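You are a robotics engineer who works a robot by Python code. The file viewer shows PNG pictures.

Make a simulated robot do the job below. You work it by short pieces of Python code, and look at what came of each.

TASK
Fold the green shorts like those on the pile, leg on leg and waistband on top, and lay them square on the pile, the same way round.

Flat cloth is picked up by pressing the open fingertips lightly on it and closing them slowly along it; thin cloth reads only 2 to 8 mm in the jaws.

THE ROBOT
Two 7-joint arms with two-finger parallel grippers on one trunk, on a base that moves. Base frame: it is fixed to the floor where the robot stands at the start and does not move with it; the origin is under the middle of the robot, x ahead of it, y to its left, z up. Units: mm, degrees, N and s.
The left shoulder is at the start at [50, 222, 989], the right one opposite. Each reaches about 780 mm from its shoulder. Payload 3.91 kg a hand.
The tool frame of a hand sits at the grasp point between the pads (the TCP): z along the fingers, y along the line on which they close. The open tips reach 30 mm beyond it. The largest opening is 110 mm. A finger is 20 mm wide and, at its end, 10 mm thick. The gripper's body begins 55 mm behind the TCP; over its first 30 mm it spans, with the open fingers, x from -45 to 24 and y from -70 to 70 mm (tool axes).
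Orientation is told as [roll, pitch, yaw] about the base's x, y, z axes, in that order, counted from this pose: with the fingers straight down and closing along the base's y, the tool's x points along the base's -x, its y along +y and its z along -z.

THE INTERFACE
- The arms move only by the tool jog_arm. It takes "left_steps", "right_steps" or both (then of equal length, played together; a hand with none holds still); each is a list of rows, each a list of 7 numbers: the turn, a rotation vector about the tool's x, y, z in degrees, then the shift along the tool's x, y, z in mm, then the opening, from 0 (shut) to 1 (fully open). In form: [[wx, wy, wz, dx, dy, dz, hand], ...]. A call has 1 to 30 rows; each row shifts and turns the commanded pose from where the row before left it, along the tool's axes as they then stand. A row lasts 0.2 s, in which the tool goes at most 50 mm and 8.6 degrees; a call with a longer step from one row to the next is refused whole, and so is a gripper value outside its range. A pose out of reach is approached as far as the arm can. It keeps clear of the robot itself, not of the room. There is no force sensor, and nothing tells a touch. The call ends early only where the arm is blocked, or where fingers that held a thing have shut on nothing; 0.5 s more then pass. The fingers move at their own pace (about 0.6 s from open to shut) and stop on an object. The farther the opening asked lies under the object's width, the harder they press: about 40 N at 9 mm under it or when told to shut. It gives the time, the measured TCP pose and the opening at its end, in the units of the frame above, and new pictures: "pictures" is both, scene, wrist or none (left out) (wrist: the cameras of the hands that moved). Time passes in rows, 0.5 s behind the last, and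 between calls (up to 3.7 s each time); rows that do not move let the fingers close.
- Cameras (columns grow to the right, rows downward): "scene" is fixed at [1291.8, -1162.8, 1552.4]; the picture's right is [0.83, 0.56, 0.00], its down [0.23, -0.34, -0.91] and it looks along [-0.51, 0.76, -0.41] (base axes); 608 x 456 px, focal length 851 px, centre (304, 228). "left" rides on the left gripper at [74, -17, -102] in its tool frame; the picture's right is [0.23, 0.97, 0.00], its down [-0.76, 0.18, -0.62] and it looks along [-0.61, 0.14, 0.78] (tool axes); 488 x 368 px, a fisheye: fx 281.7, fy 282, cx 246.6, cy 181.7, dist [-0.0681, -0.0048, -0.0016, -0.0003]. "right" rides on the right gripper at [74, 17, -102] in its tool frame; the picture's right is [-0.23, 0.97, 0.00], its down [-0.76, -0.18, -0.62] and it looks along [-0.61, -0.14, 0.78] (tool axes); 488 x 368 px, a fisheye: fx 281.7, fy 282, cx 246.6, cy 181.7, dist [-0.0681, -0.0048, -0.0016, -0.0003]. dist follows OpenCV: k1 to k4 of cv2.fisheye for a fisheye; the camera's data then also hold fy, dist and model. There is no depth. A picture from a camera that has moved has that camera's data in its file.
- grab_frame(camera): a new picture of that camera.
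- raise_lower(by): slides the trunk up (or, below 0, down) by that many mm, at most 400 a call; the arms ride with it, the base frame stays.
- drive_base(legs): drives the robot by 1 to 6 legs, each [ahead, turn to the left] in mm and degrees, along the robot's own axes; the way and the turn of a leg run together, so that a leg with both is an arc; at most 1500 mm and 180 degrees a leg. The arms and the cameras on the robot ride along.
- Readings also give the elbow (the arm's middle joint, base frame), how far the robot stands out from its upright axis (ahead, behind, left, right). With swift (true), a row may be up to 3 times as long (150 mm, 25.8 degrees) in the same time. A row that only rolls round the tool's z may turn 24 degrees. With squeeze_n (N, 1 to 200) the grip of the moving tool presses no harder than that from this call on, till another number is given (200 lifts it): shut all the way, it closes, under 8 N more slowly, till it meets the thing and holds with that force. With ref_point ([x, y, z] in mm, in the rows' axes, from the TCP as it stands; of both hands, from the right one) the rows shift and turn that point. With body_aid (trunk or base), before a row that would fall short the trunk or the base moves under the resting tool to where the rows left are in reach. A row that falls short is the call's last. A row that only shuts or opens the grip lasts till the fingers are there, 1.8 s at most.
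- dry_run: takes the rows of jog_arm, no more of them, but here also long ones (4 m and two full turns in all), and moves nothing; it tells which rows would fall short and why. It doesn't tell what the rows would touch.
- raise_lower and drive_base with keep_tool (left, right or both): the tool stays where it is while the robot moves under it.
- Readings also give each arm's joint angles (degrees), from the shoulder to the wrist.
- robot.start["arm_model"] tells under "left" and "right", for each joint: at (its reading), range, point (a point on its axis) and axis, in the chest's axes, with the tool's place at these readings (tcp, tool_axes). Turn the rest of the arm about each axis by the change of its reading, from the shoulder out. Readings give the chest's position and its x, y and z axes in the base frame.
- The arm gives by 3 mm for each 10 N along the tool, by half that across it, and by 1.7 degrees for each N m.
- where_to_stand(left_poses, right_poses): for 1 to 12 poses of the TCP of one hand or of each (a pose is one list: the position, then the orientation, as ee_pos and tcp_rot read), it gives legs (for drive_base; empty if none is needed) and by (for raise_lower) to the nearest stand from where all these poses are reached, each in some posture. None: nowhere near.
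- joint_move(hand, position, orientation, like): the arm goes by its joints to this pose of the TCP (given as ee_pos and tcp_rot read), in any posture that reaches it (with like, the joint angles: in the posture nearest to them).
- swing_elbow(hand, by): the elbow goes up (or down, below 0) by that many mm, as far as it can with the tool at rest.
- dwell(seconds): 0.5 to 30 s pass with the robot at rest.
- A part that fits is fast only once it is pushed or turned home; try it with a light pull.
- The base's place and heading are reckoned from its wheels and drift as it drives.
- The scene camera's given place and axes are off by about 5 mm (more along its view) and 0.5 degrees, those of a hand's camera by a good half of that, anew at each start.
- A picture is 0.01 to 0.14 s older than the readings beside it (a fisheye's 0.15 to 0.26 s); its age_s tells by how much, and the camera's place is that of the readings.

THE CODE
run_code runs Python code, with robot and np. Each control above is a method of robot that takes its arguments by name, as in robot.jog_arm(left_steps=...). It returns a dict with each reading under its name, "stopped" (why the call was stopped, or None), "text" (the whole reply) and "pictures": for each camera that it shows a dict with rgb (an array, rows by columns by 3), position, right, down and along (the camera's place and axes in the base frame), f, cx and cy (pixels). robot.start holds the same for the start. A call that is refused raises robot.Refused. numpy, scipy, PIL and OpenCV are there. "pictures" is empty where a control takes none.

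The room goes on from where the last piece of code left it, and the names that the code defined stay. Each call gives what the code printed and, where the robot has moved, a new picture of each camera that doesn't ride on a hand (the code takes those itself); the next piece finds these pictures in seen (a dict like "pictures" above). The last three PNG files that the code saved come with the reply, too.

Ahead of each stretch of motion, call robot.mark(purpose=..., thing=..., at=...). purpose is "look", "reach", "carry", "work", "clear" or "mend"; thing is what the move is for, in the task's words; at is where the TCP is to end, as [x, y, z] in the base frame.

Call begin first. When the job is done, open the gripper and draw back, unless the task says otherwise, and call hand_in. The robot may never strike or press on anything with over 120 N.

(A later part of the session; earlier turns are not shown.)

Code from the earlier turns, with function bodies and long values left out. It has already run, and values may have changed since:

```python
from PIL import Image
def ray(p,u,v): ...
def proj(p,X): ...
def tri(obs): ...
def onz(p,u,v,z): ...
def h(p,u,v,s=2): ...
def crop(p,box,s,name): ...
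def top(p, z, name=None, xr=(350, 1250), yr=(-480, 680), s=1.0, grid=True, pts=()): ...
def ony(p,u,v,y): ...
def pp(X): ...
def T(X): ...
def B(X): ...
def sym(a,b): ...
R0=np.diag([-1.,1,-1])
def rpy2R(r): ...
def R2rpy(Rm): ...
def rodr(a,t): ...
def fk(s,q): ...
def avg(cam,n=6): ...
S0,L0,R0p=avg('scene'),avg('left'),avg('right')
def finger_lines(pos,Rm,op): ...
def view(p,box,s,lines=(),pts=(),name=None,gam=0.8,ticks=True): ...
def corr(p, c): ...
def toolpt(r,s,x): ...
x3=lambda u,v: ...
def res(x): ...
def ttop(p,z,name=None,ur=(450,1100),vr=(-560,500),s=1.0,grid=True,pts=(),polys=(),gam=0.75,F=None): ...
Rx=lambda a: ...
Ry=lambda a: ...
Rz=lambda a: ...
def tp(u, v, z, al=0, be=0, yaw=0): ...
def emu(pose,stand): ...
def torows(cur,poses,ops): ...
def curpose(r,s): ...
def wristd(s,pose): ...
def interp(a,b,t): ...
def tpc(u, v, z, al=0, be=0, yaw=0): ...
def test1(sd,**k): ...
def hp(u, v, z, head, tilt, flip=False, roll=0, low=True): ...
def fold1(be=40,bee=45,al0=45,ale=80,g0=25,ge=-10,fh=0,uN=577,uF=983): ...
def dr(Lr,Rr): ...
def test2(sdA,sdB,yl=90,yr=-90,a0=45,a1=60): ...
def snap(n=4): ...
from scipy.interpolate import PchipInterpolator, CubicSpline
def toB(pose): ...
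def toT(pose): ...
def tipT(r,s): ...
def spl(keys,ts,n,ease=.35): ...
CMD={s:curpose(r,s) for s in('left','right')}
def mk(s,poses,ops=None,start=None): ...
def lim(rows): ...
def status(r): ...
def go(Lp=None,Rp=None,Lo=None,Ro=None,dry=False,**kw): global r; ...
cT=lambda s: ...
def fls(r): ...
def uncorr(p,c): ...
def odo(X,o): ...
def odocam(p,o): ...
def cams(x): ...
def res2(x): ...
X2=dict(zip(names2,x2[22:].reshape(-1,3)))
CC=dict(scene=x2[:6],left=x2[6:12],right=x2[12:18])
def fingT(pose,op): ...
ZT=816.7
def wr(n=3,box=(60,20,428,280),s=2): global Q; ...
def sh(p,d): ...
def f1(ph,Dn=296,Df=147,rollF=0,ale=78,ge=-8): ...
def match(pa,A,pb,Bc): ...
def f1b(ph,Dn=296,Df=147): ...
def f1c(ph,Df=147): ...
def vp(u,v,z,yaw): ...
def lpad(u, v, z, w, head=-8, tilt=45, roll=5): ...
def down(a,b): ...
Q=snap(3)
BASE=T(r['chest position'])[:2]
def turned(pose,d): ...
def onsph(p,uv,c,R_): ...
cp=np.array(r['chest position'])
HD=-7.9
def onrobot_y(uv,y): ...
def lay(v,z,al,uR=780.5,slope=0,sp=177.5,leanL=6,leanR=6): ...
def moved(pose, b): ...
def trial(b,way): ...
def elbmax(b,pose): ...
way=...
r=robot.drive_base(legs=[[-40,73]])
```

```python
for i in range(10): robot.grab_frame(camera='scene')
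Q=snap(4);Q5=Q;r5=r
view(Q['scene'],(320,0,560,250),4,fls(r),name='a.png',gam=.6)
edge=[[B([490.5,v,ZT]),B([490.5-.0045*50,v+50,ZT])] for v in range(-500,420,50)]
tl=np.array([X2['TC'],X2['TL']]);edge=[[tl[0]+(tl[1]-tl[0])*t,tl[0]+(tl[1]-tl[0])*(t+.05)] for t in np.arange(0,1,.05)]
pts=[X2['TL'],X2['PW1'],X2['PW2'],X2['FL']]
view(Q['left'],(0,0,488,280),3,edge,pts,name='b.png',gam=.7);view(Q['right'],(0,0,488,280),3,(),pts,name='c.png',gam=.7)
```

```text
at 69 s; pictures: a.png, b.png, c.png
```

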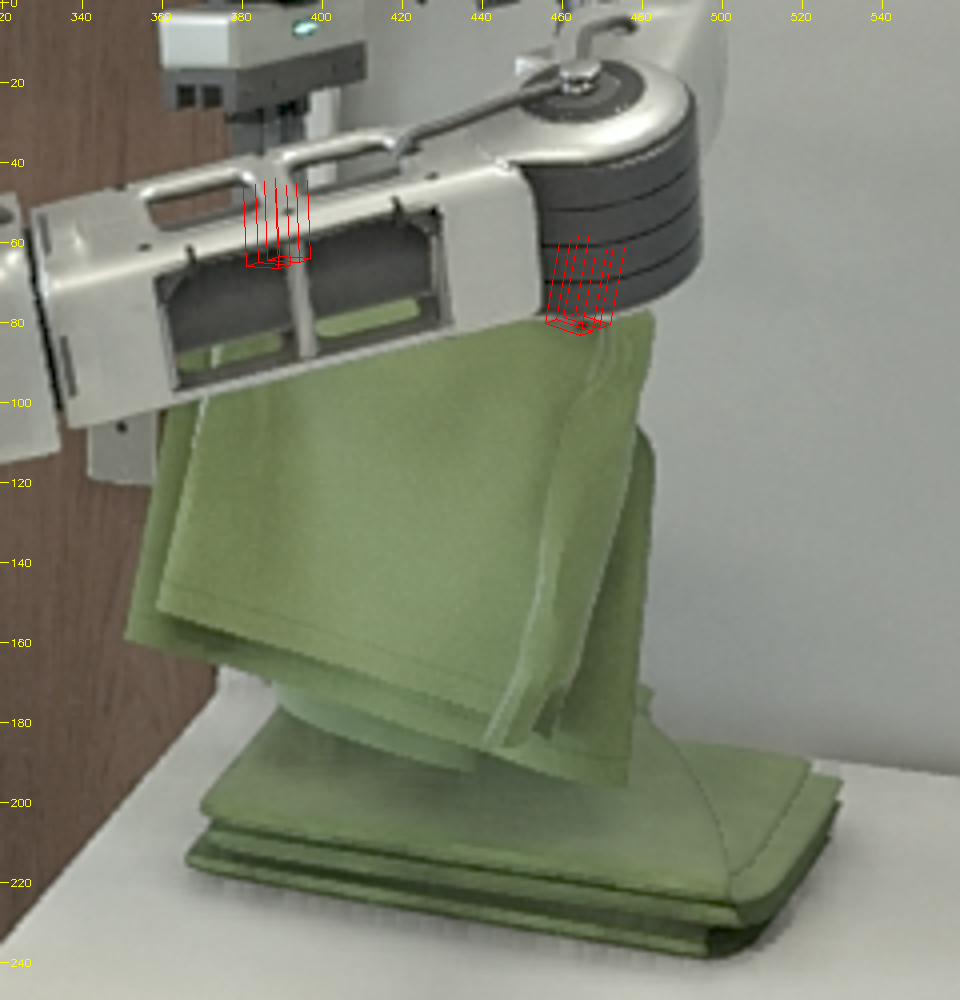

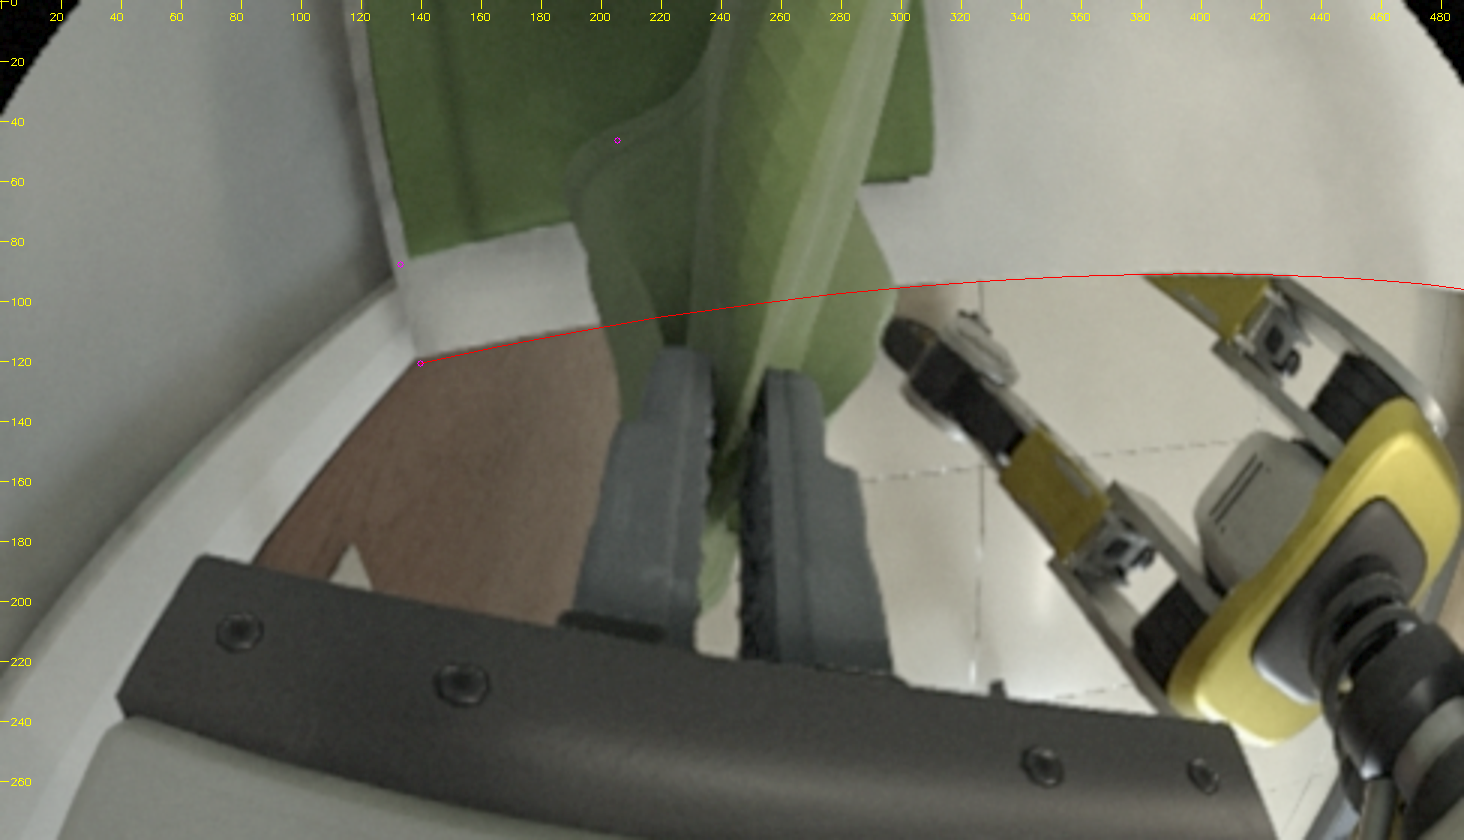

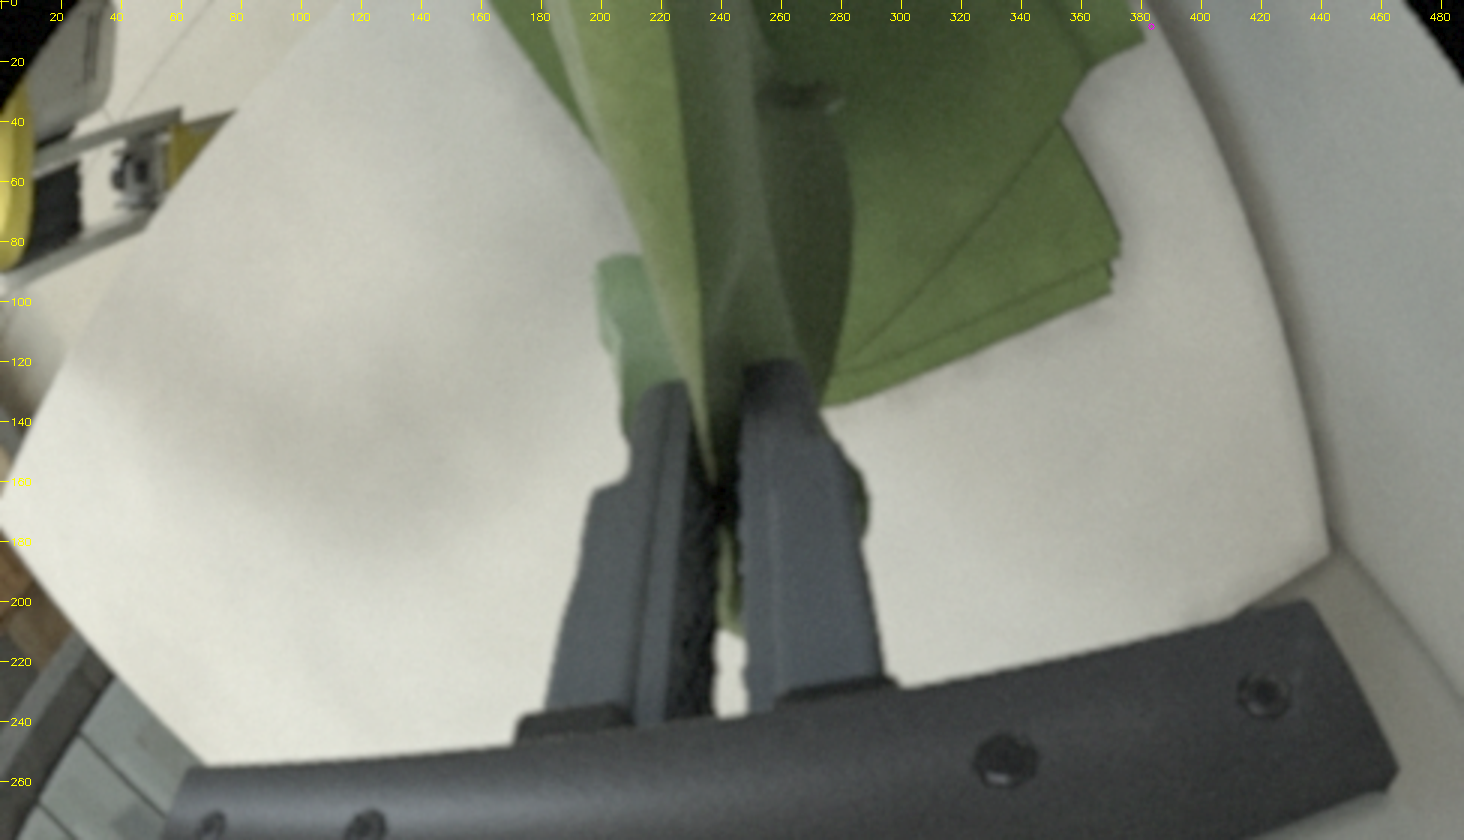

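```python
Sx=corr(S0,CC['scene'])
for nm,o in dict(pile_hem=[(Sx,522,189.5),(Q['right'],*x3(1122,240))],pile2_hem=[(Sx,530,194),(Q['right'],*x3(1112,293))],PW2=[(Sx,482.9,171.5),(Q['right'],*x3(1146,42))],PW1=[(Sx,402.6,160.5),(Q['left'],*x3(409,259))],fold_near=[(Sx,366,214.5),(Q['left'],*x3(932,174))],TL=[(Sx,374.3,172),(Q['left'],*x3(417,359))],curl=[(Q['scene'],441,185.5),(Q['right'],*x3(603,258))]).items():
    X,e=tri(o);print(nm,T(X).round(1),e)
k=dict(s=2,vr=(120,480),ur=(500,900),gam=.6)
Image.fromarray(np.hstack([ttop(Q['left'],858,**k),ttop(Q['right'],858,**k)])).save('b.png')
print([T(onz(Q['right'],*x3(*uv),ZT)).round() for uv in((1160,20),(1250,210),(1330,550))],[T(onz(Q['left'],*x3(*uv),ZT)).round() for uv in((345,10),(390,260))])
```

```text
pile_hem [843.7 349.4 858.2] [array([-0.3,  0.1]), array([0.3, 0.3])]
pile2_hem [865.  330.4 859.1] [array([ 0.6, -0.3]), array([-0.6, -0.6])]
PW2 [750.1 411.8 865. ] [array([ 0.9, -0.2]), array([-0.9, -0.9])]
PW1 [559.6 416.2 863.5] [array([-0.4, -0. ]), array([-0.2, -0.5])]
fold_near [556.4 146.3 836. ] [array([-0., -0.]), array([-0., -0.])]
TL [486.6 448.3 812.3] [array([1. , 0.2]), array([0.5, 1.2])]
curl [710.4 137.1 927.1] [array([0.2, 0. ]), array([-0.3, -0.2])]
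[array([752., 452., 817.]), array([880., 455., 817.]), array([1168.,  451.,  817.])] [array([714., 445., 817.]), array([554., 447., 817.])]
at 69 s; pictures: b.png
```

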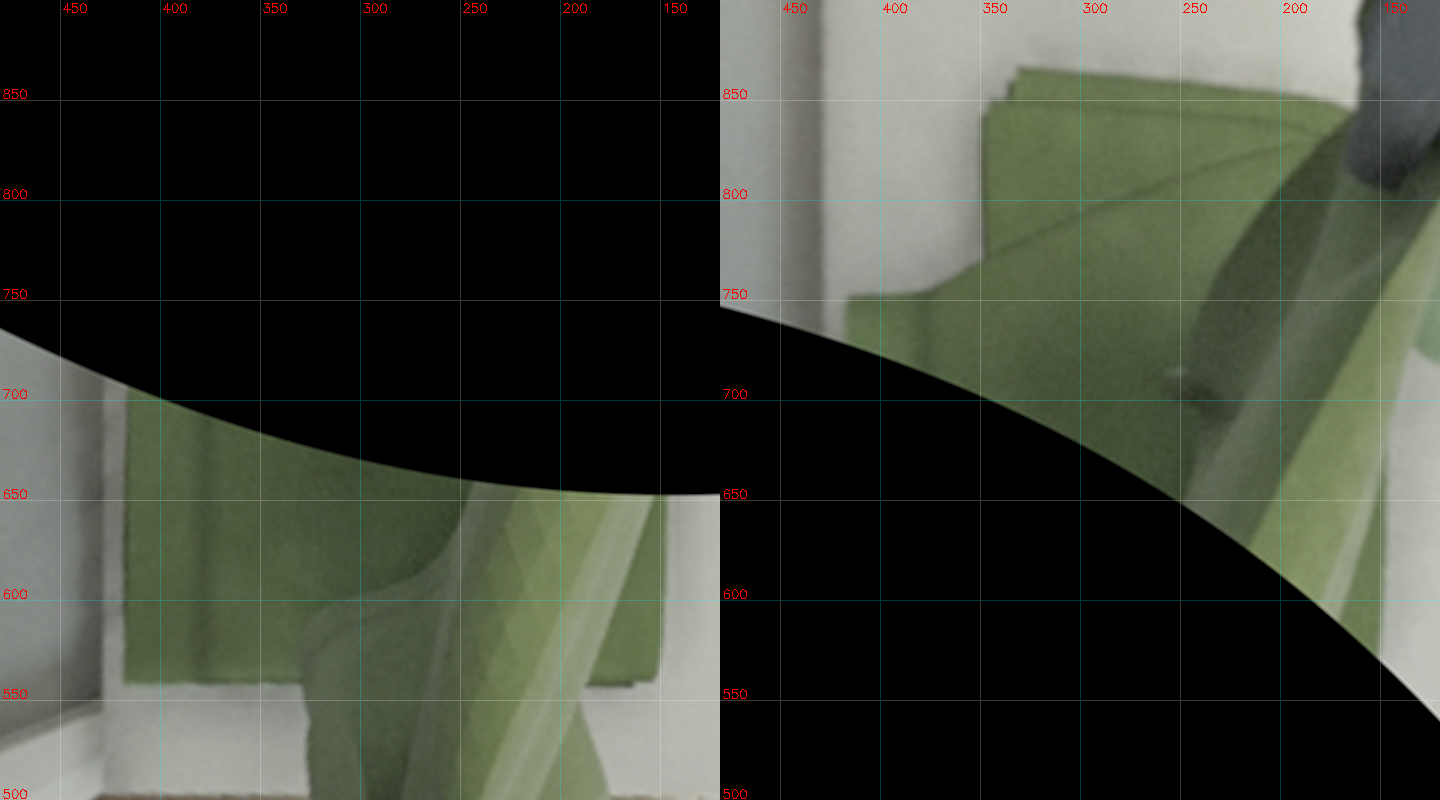

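```python
BASE=T(r['chest position'])[:2]
SP=177.6
A1=lay(285,1112,20,790,7,SP,6,4);A2=lay(368,1078,40,833,20,SP,10,0)
l0,r0=cT('left'),cT('right')
n=14
Lp=spl([l0,A1[0],A2[0]],[0,.5,1],n,.7);Rp=spl([r0,A1[1],A2[1]],[0,.5,1],n,.7)
def tip(p): return p[0]+30*p[1][:,2]
def fixsp(Lp,Rp):
    out=[]
    for a,b in zip(Lp,Rp):
        d=tip(a)-tip(b);out.append(sh(a,d*(SP/np.linalg.norm(d)-1)))
    return out
print([np.linalg.norm(tip(a)-tip(b)).round() for a,b in zip(Lp,Rp)],np.linalg.norm(tip(l0)-tip(r0)))
Lp=fixsp(Lp,Rp)
rest=[lay(*w) for w in[(345,1040,40,810,10,SP,8,3),(310,1005,42,781.5,0,SP),(240,940,48,781.5,0,SP),(175,882,55,781.5,0,SP)]]
t=dr(mk('left',Lp+[p[0] for p in rest]),mk('right',Rp+[p[1] for p in rest]));print(t,lim(mk('left',Lp)),lim(mk('right',Rp)))
if 'every row' in t:
    go(Lp,Rp)
    for i in range(10): robot.grab_frame(camera='scene')
    wr(n=3,box=(0,0,488,280))
    view(Q['scene'],(350,0,590,250),4,name='a.png',gam=.6)
```

```text
[np.float64(177.0), np.float64(176.0), np.float64(176.0), np.float64(176.0), np.float64(176.0), np.float64(177.0), np.float64(178.0), np.float64(178.0), np.float64(178.0), np.float64(178.0), np.float64(178.0), np.float64(178.0), np.float64(178.0), np.float64(178.0)] 177.63291332549827
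every row is in reach (np.float64(5.5), np.float64(15.8)) (np.float64(5.4), np.float64(18.6))
t 72.2 stopped None chest [322.0, -44.2, 1189.3]
left tip [ 666.4  367.9 1137.6] meas-cmd [ 0.3  0.  -1.1] rot [-0.2 -0.   0.2] open 7.3 elbow [ 342.  257. 1319.] q [117.2, -1.5, -108.8, 66.3, -98.3, 82.0, 10.2]
right tip [ 832.4  367.9 1078.5] meas-cmd [-0.4 -0.1  0.5] rot [0.1 0.4 0. ] open 6.0 elbow [ 764.  -48. 1193.] q [89.7, 24.0, -74.9, 52.0, -91.6, 62.3, -101.7]
at 74 s; pictures: scene, w.png, a.png
```

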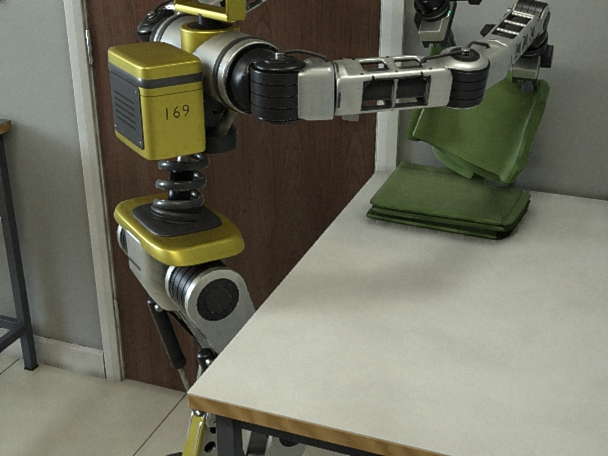

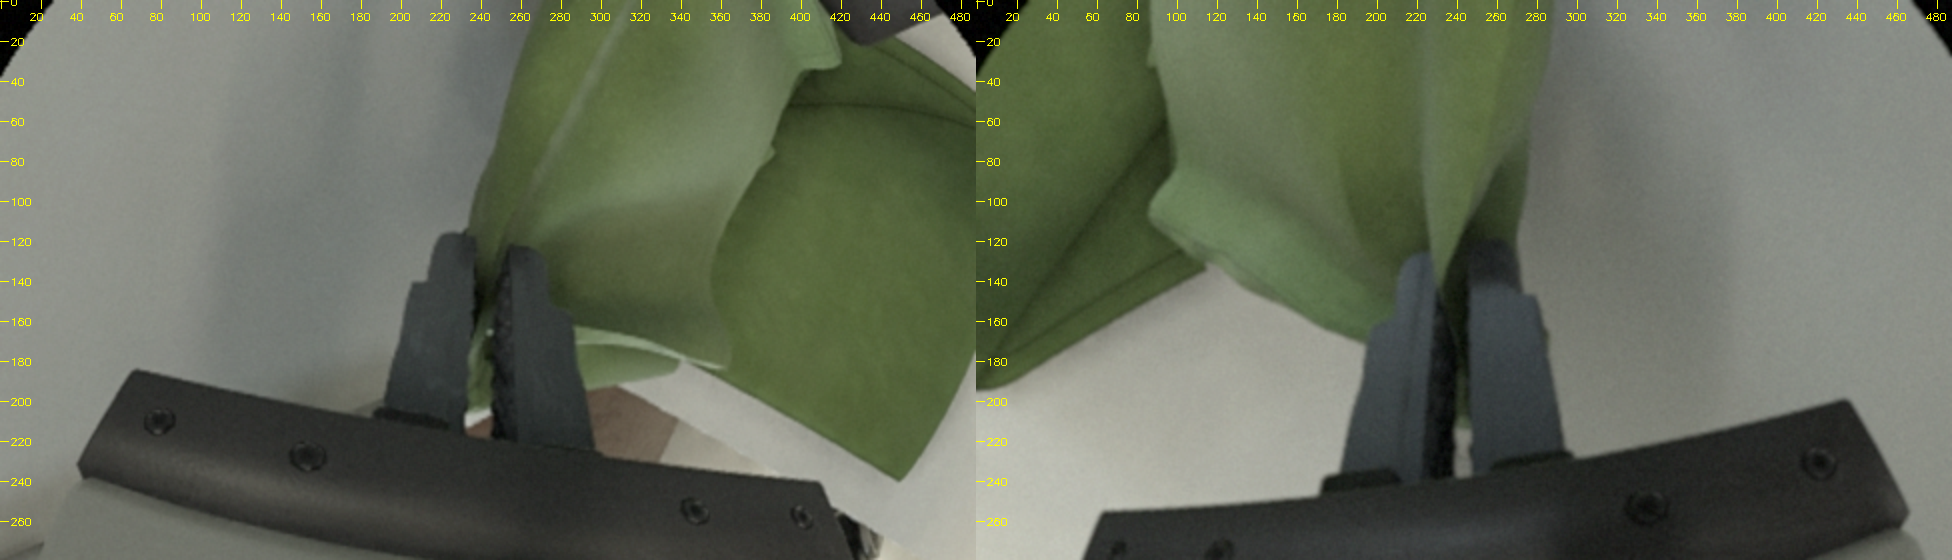

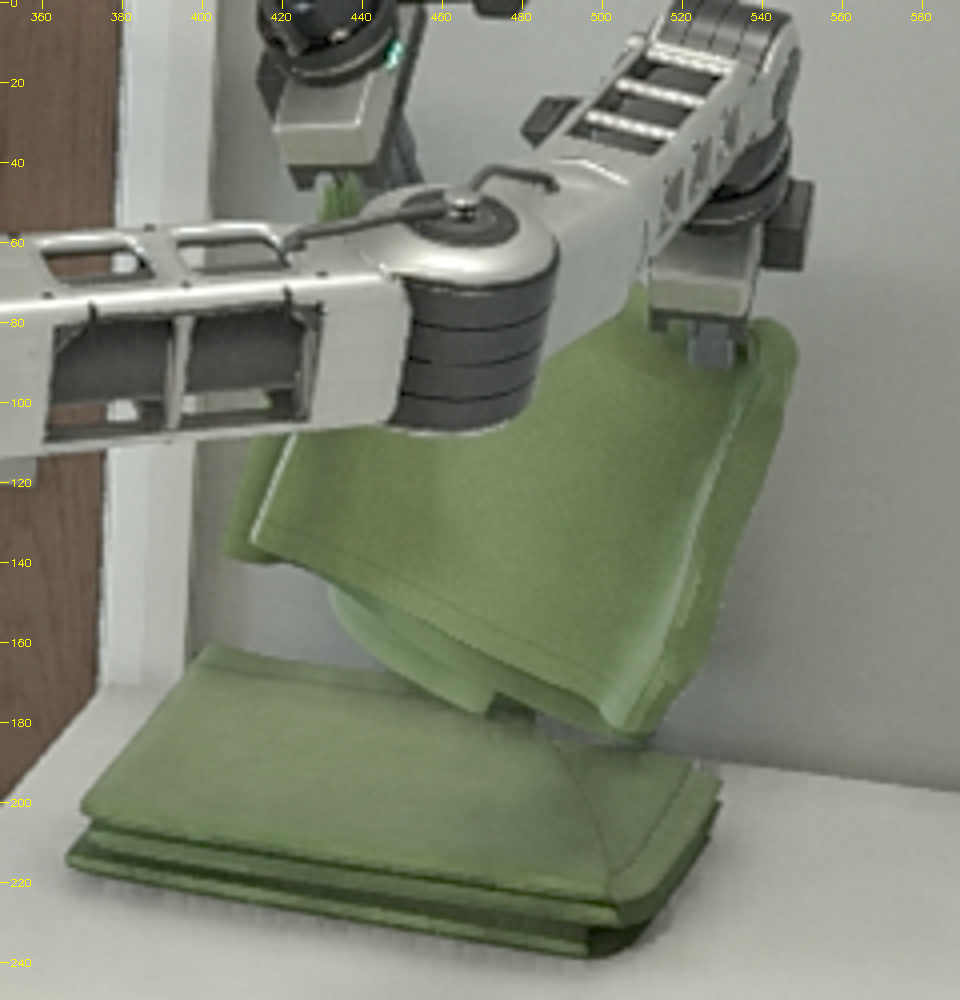

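```python
Q=snap(5)
for nm,o in dict(ridge=[(Q['scene'],503,180),(Q['right'],87,103),(Q['left'],420,31)],inner=[(Q['scene'],412.5,134.5),(Q['left'],363,183)],inner2=[(Q['scene'],406,137),(Q['left'],340,183)]).items():
    X,e=tri(o);print(nm,T(X).round(1),e)
view(Q['scene'],(395,70,560,210),7,name='a.png',gam=.6)
view(Q['right'],(0,0,300,220),4,name='b.png',gam=.6);view(Q['left'],(200,0,488,250),4,name='c.png',gam=.6)
```

```text
ridge [809.3 314.5 888.7] [array([ 1.5, -0.2]), array([-2.5,  0.5]), array([-1.6,  0.7])]
inner [606.1 315.6 963.1] [array([0.8, 0.4]), array([-0.6,  1.7])]
inner2 [585.6 343.7 945.8] [array([1. , 0.5]), array([-0.7,  1.9])]
at 74 s; pictures: a.png, b.png, c.png
```

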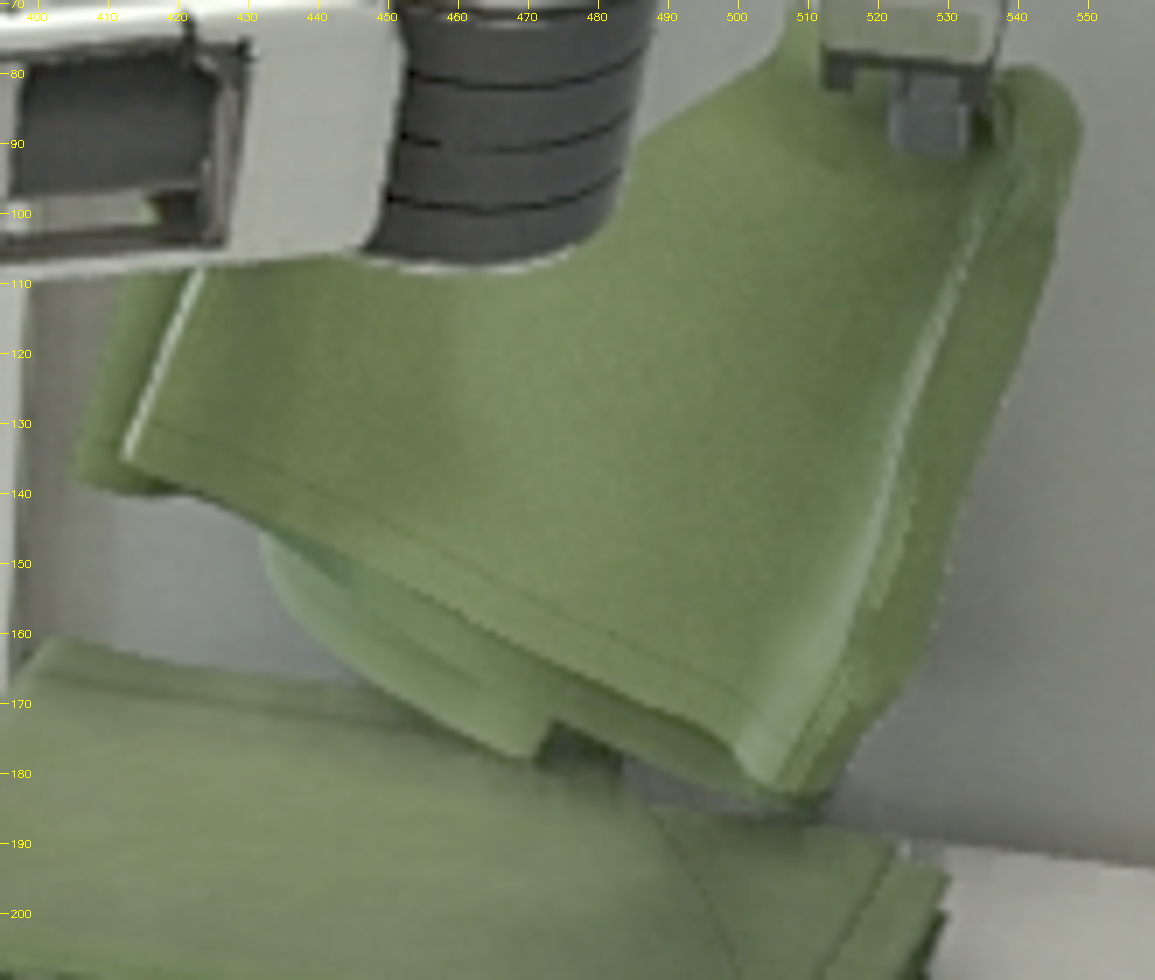

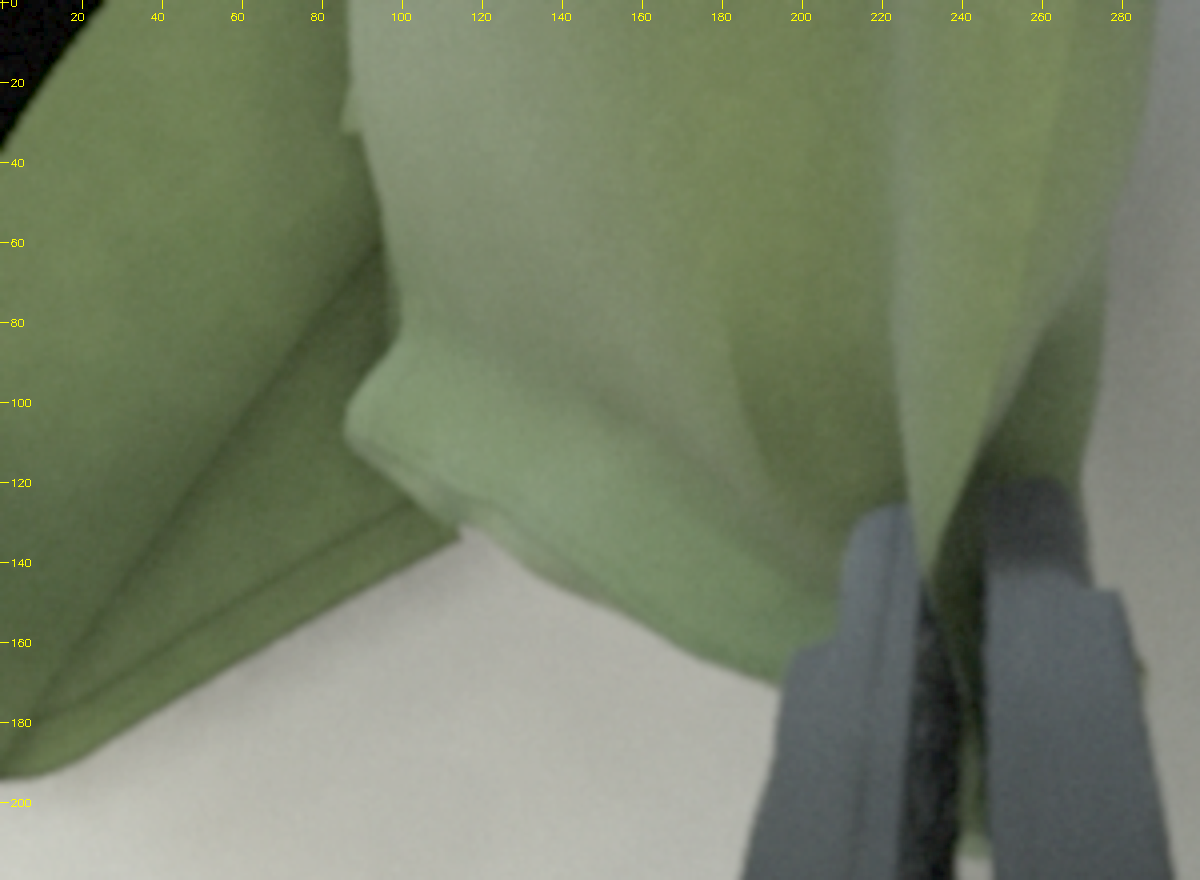

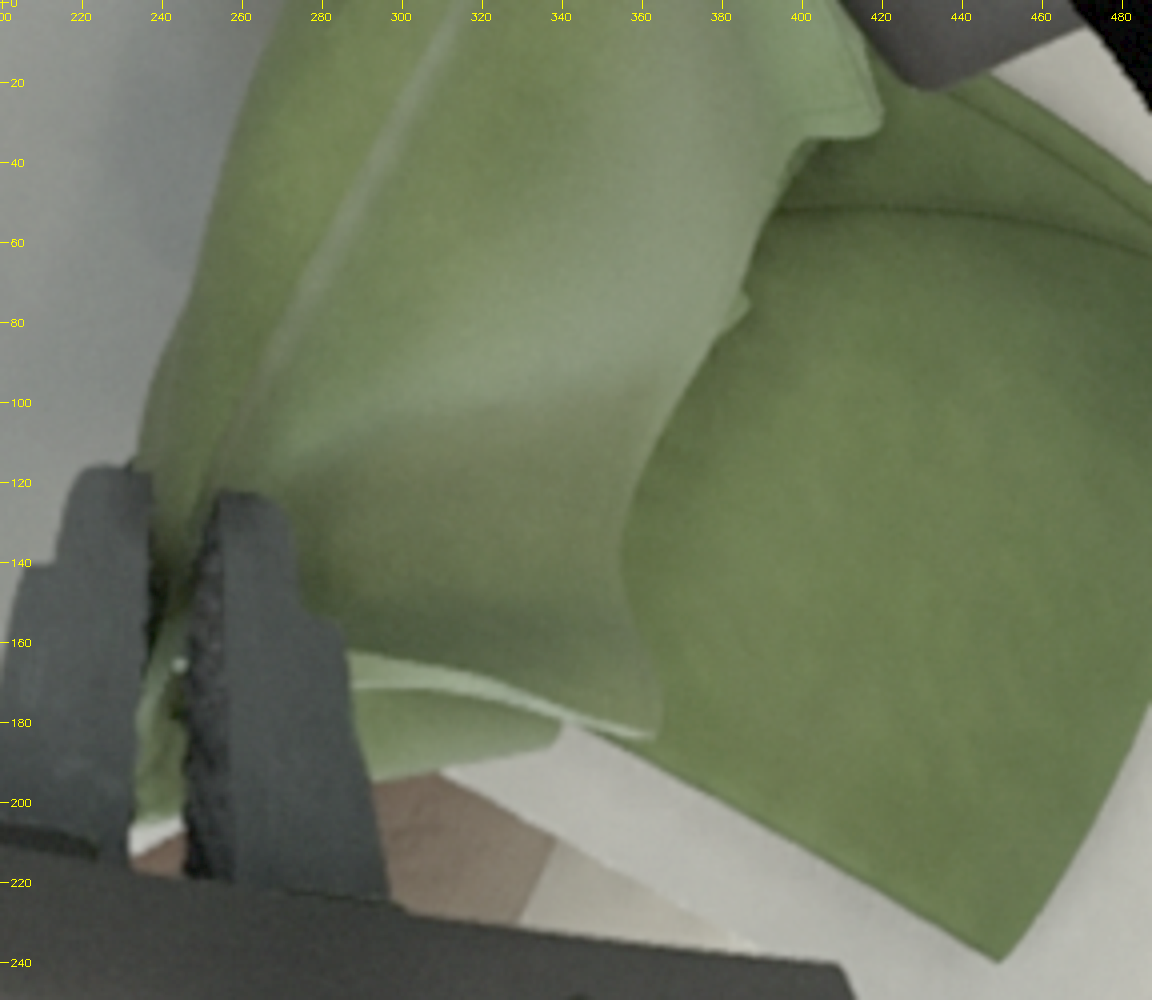

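```python
P0=lay(410,1077,49,840,20,SP,10,0)
WAY=[(407,1053,49,836,17,SP,10,0),(395,1042,48,808,8,SP,8,3),(375,1038,47,788,2,SP,6,5),(340,1028,47,781.5,0,SP),(290,986,49,781.5,0,SP),(235,934,52,781.5,0,SP),(195,898,55,781.5,0,SP),(175,884,56,781.5,0,SP)]
Lp=spl([cT('left'),P0[0]],[0,1],6,.9);Rp=spl([cT('right'),P0[1]],[0,1],6,.9)
rest=[lay(*w) for w in WAY]
t=dr(mk('left',Lp+[p[0] for p in rest]),mk('right',Rp+[p[1] for p in rest]));print(t)
if 'every row' in t:
    go(Lp,Rp)
    for i in range(10): robot.grab_frame(camera='scene')
    wr(n=3,box=(0,0,488,280))
    view(Q['scene'],(385,50,580,220),6,name='a.png',gam=.6)
```

```text
every row is in reach
t 75.7 stopped None chest [322.2, -44.2, 1189.3]
left tip [ 674.3  409.9 1137.3] meas-cmd [ 1.1  0.3 -0.2] rot [-0.4 -0.1 -0. ] open 7.3 elbow [ 349.  256. 1311.] q [115.8, -3.0, -113.8, 62.8, -105.5, 78.5, 9.7]
right tip [ 839.5  409.8 1076.9] meas-cmd [-0.3 -0.2  0. ] rot [ 0.2  0.2 -0.1] open 5.2 elbow [ 748.  -27. 1180.] q [86.9, 18.8, -71.8, 43.0, -90.5, 52.4, -108.9]
at 77 s; pictures: scene, w.png, a.png
```

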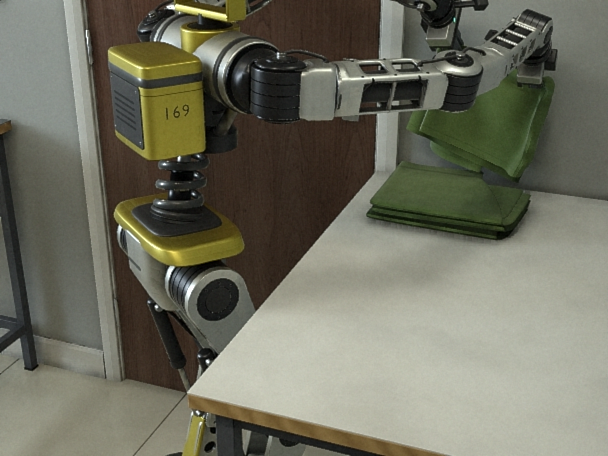

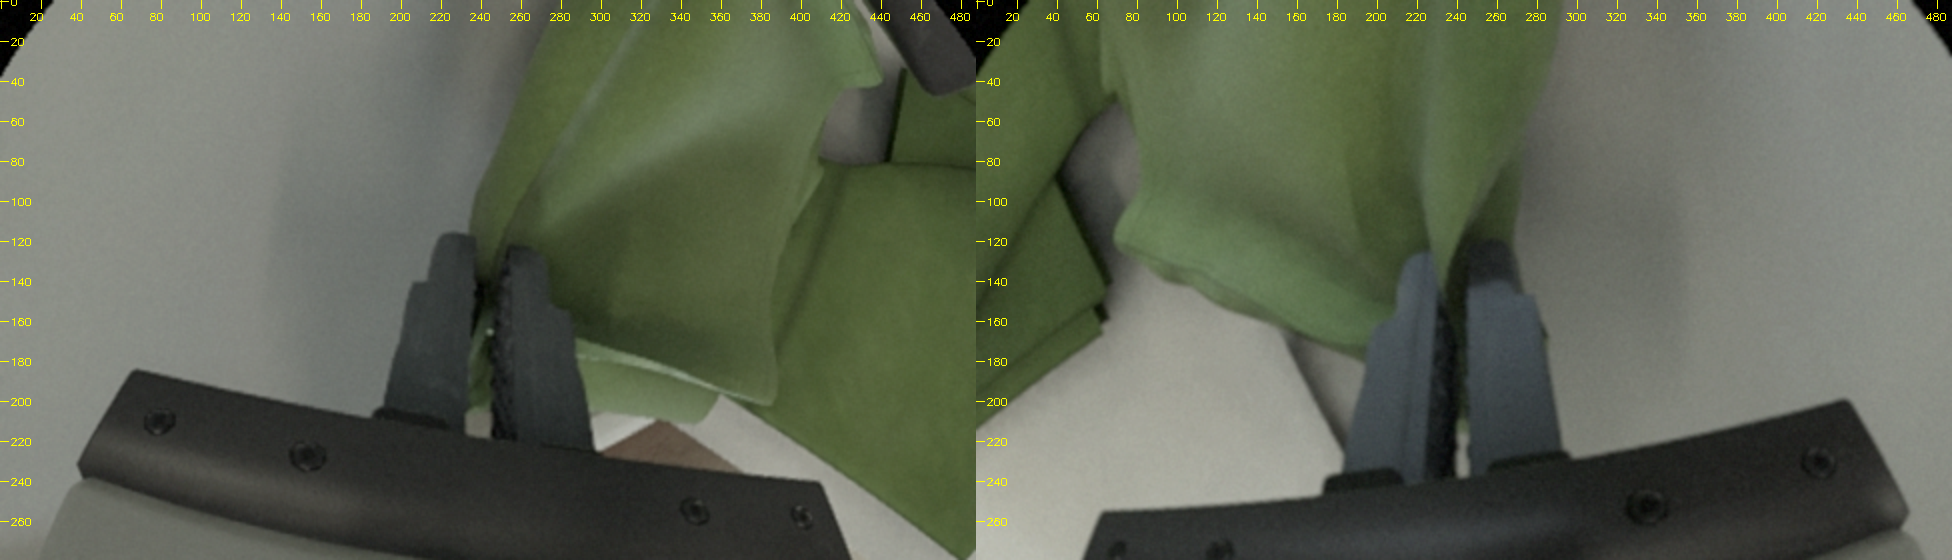

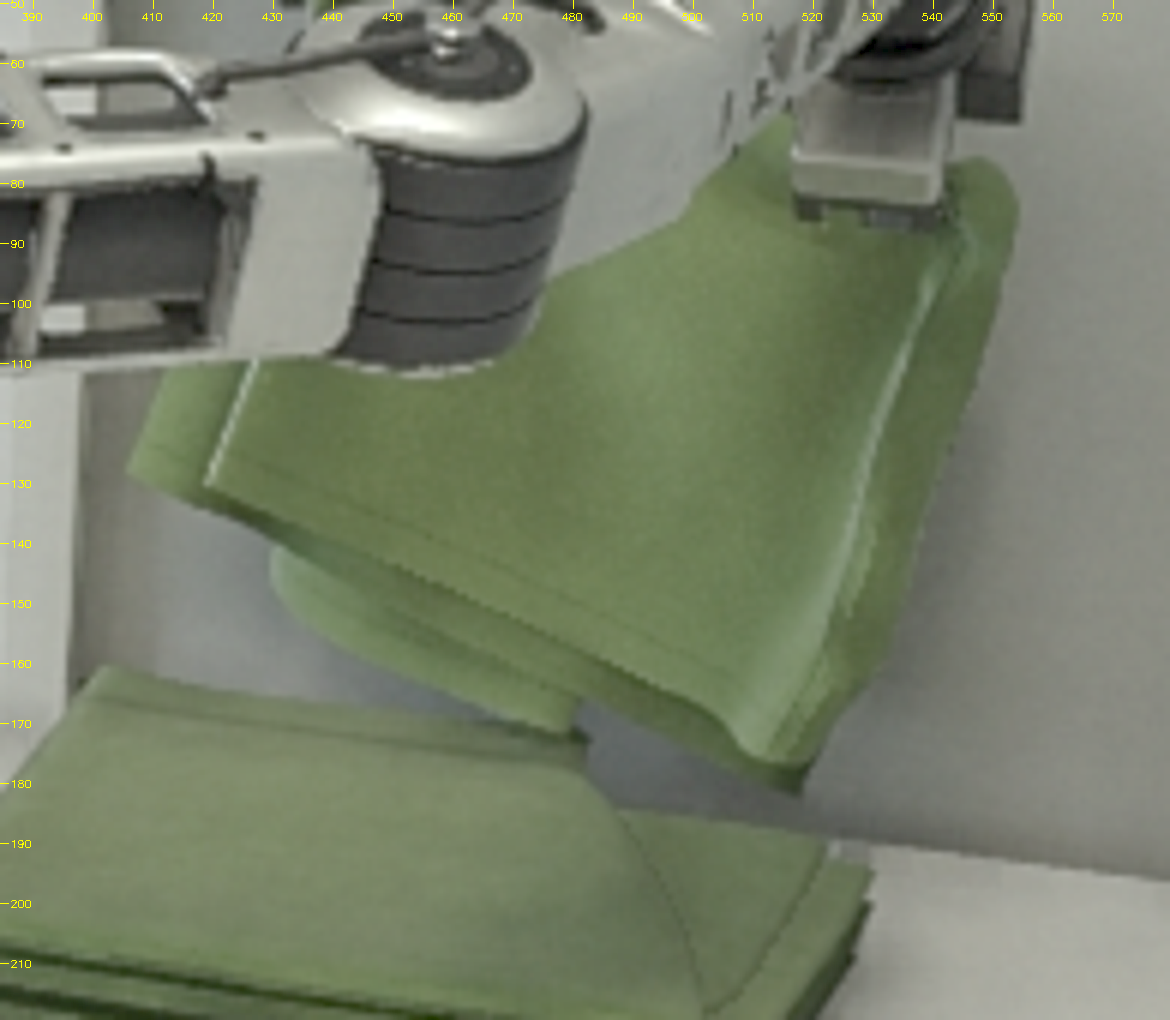

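```python
for nm,o in dict(ridge=[(Q['scene'],510.5,176),(Q['right'],69,118),(Q['left'],441,40)],inner=[(Q['scene'],418.8,130),(Q['left'],386,201)],inner2=[(Q['scene'],406,127.5),(Q['left'],358,199)]).items():
    X,e=tri(o);print(nm,T(X).round(1),e)
W=np.array([(410,1077,49,840,20,SP,10,0),(405,1054,49,837,17.5,SP,10,0),(394,1042,48,810,9,SP,8,3),(375,1038,47,788,2,SP,6,5),(340,1028,47,781.5,0,SP,6,6),(290,986,49,781.5,0,SP,6,6),(235,934,52,781.5,0,SP,6,6),(195,898,55,781.5,0,SP,6,6),(175,884,56,781.5,0,SP,6,6)],float)
Wf=PchipInterpolator(np.arange(len(W)),W)
ps=[lay(*Wf(t)) for t in(.25,.6,1,1.35,1.7,2.05,2.4,2.8,3.2,3.6,3.9,4.1)]
go([p[0] for p in ps],[p[1] for p in ps])
wr(n=2,box=(0,0,488,280))
view(Q['scene'],(350,50,570,250),5,name='a.png',gam=.6)
```

```text
ridge [818.5 363.2 881.6] [array([ 1.5, -0.2]), array([-1.9, -0.8]), array([-0.7,  0.5])]
inner [612.  350.4 963.1] [array([1.1, 0.5]), array([-1. ,  2.3])]
inner2 [582.3 383.8 951.3] [array([4.3, 2.1]), array([-3.9,  8.4])]
t 79.9 stopped None chest [322.1, -44.2, 1189.8]
left tip [ 604.5  335.7 1025.8] meas-cmd [ 0.5  0.1 -0.1] rot [-0.2  0.1  0.2] open 7.3 elbow [ 338.  274. 1297.] q [113.0, 0.6, -118.9, 91.3, -109.5, 83.8, 36.5]
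right tip [ 781.3  335.7 1026. ] meas-cmd [-0.2  0.   0.1] rot [0.3 0.  0.2] open 5.2 elbow [ 791. -111. 1146.] q [78.8, 36.7, -74.2, 77.1, -94.1, 50.0, -93.4]
at 80 s; pictures: scene, w.png, a.png
```

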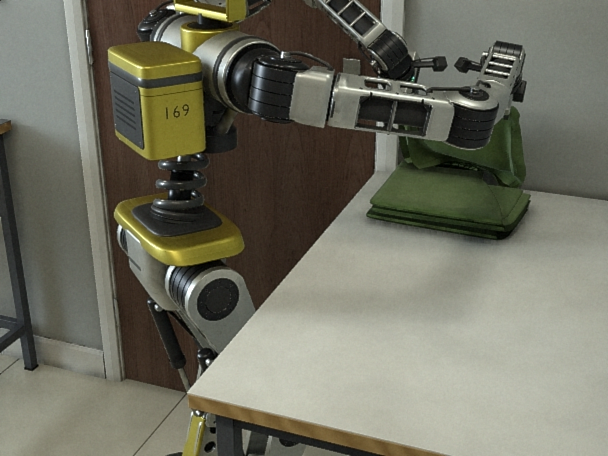

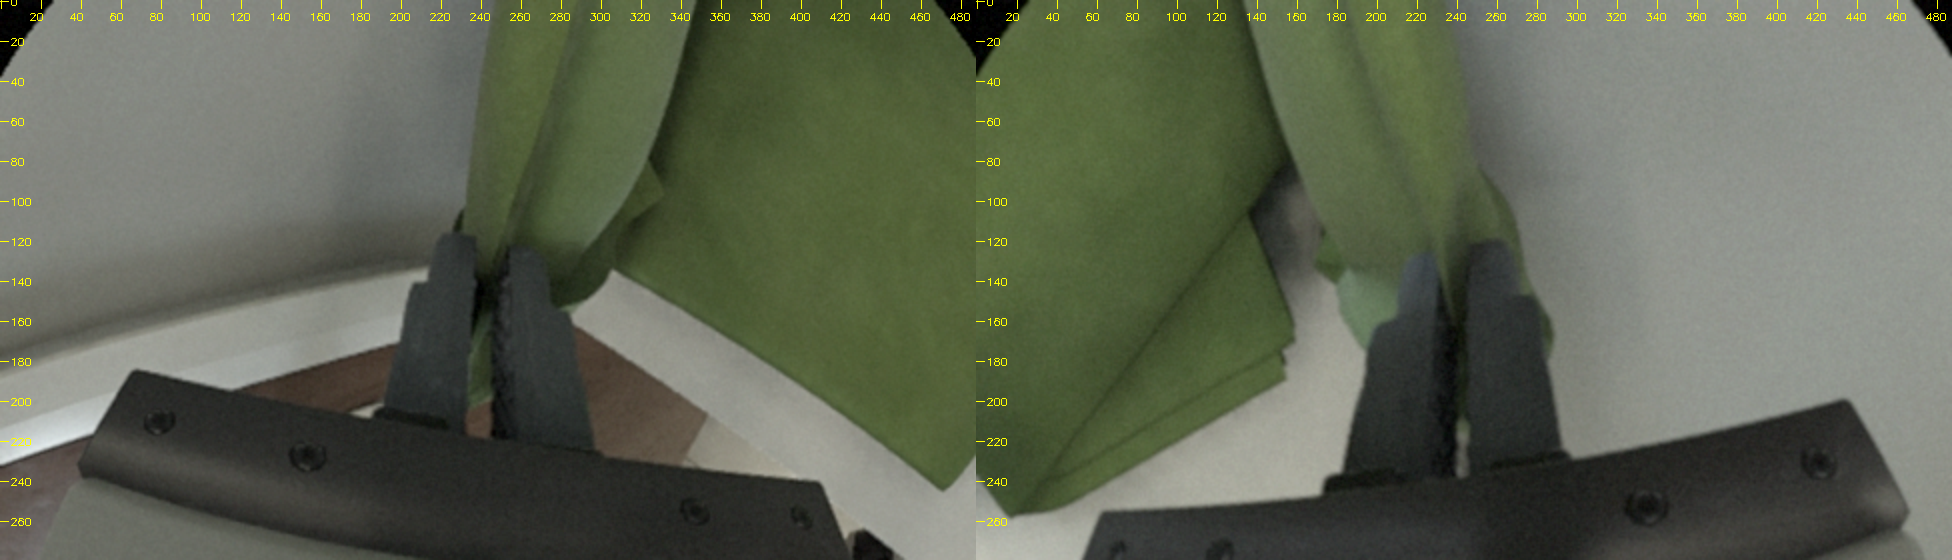

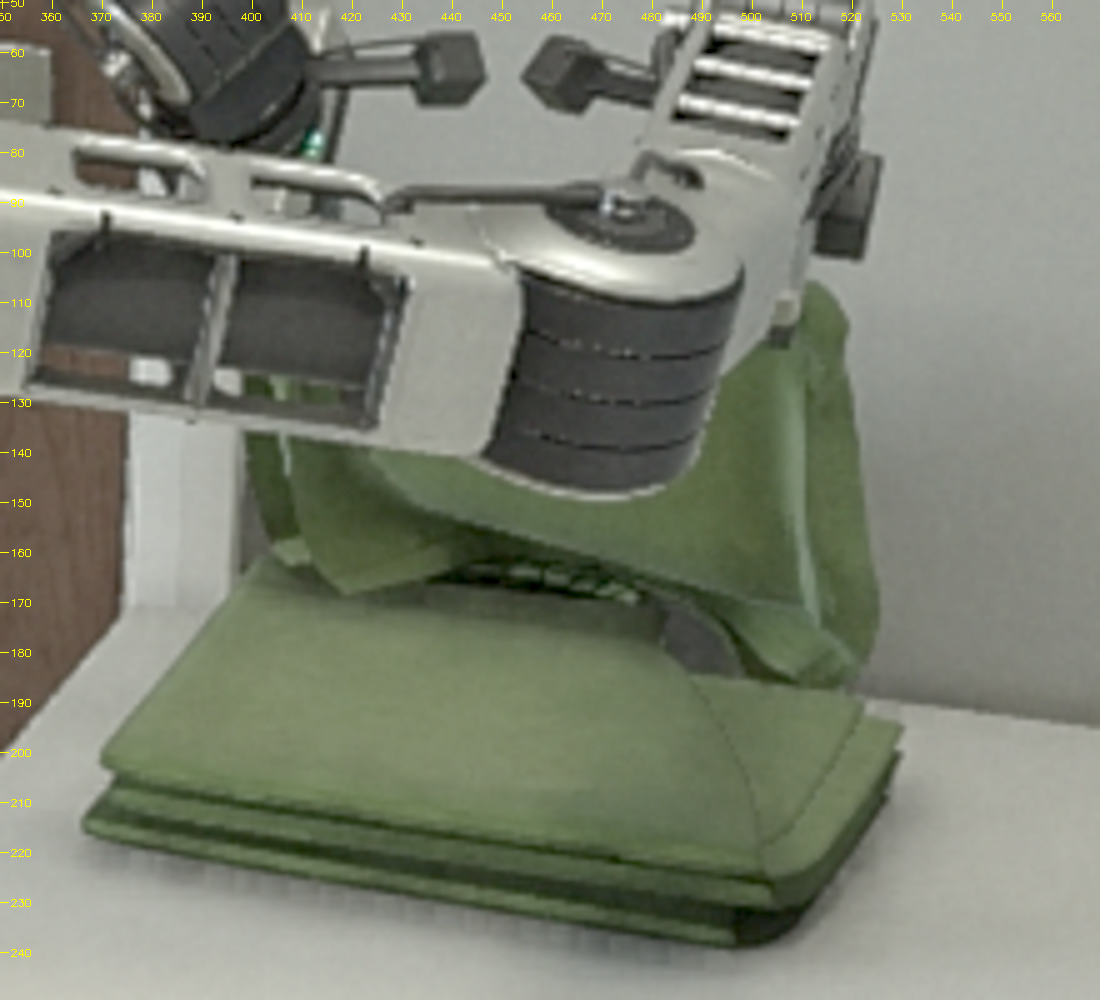

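```python
Q=snap(10)
view(Q['scene'],(392,125,532,200),10,name='a.png',gam=.42)
a=view(Q['left'],(200,30,380,200),4,gam=.5);b=view(Q['right'],(120,30,300,200),4,gam=.5);Image.fromarray(np.hstack([a,b])).save('b.png')
for nm,o in dict(inner=[(Q['scene'],418.8,168),(Q['left'],331,97)],outer=[(Q['scene'],513,183),(Q['right'],169,130)]).items():
    X,e=tri(o);print(nm,T(X).round(1),e)
print([T(onz(Q['scene'],*uv,866)).round() for uv in((440,165),(460,167),(476,169))])
```

```text
inner [612.6 366.4 869.5] [array([0.5, 0.1]), array([-0.2,  1.1])]
outer [817.8 376.9 858.4] [array([-1.5,  0.5]), array([2.1, 2.2])]
[array([650., 413., 866.]), array([695., 417., 866.]), array([731., 417., 866.])]
at 80 s; pictures: a.png, b.png
```

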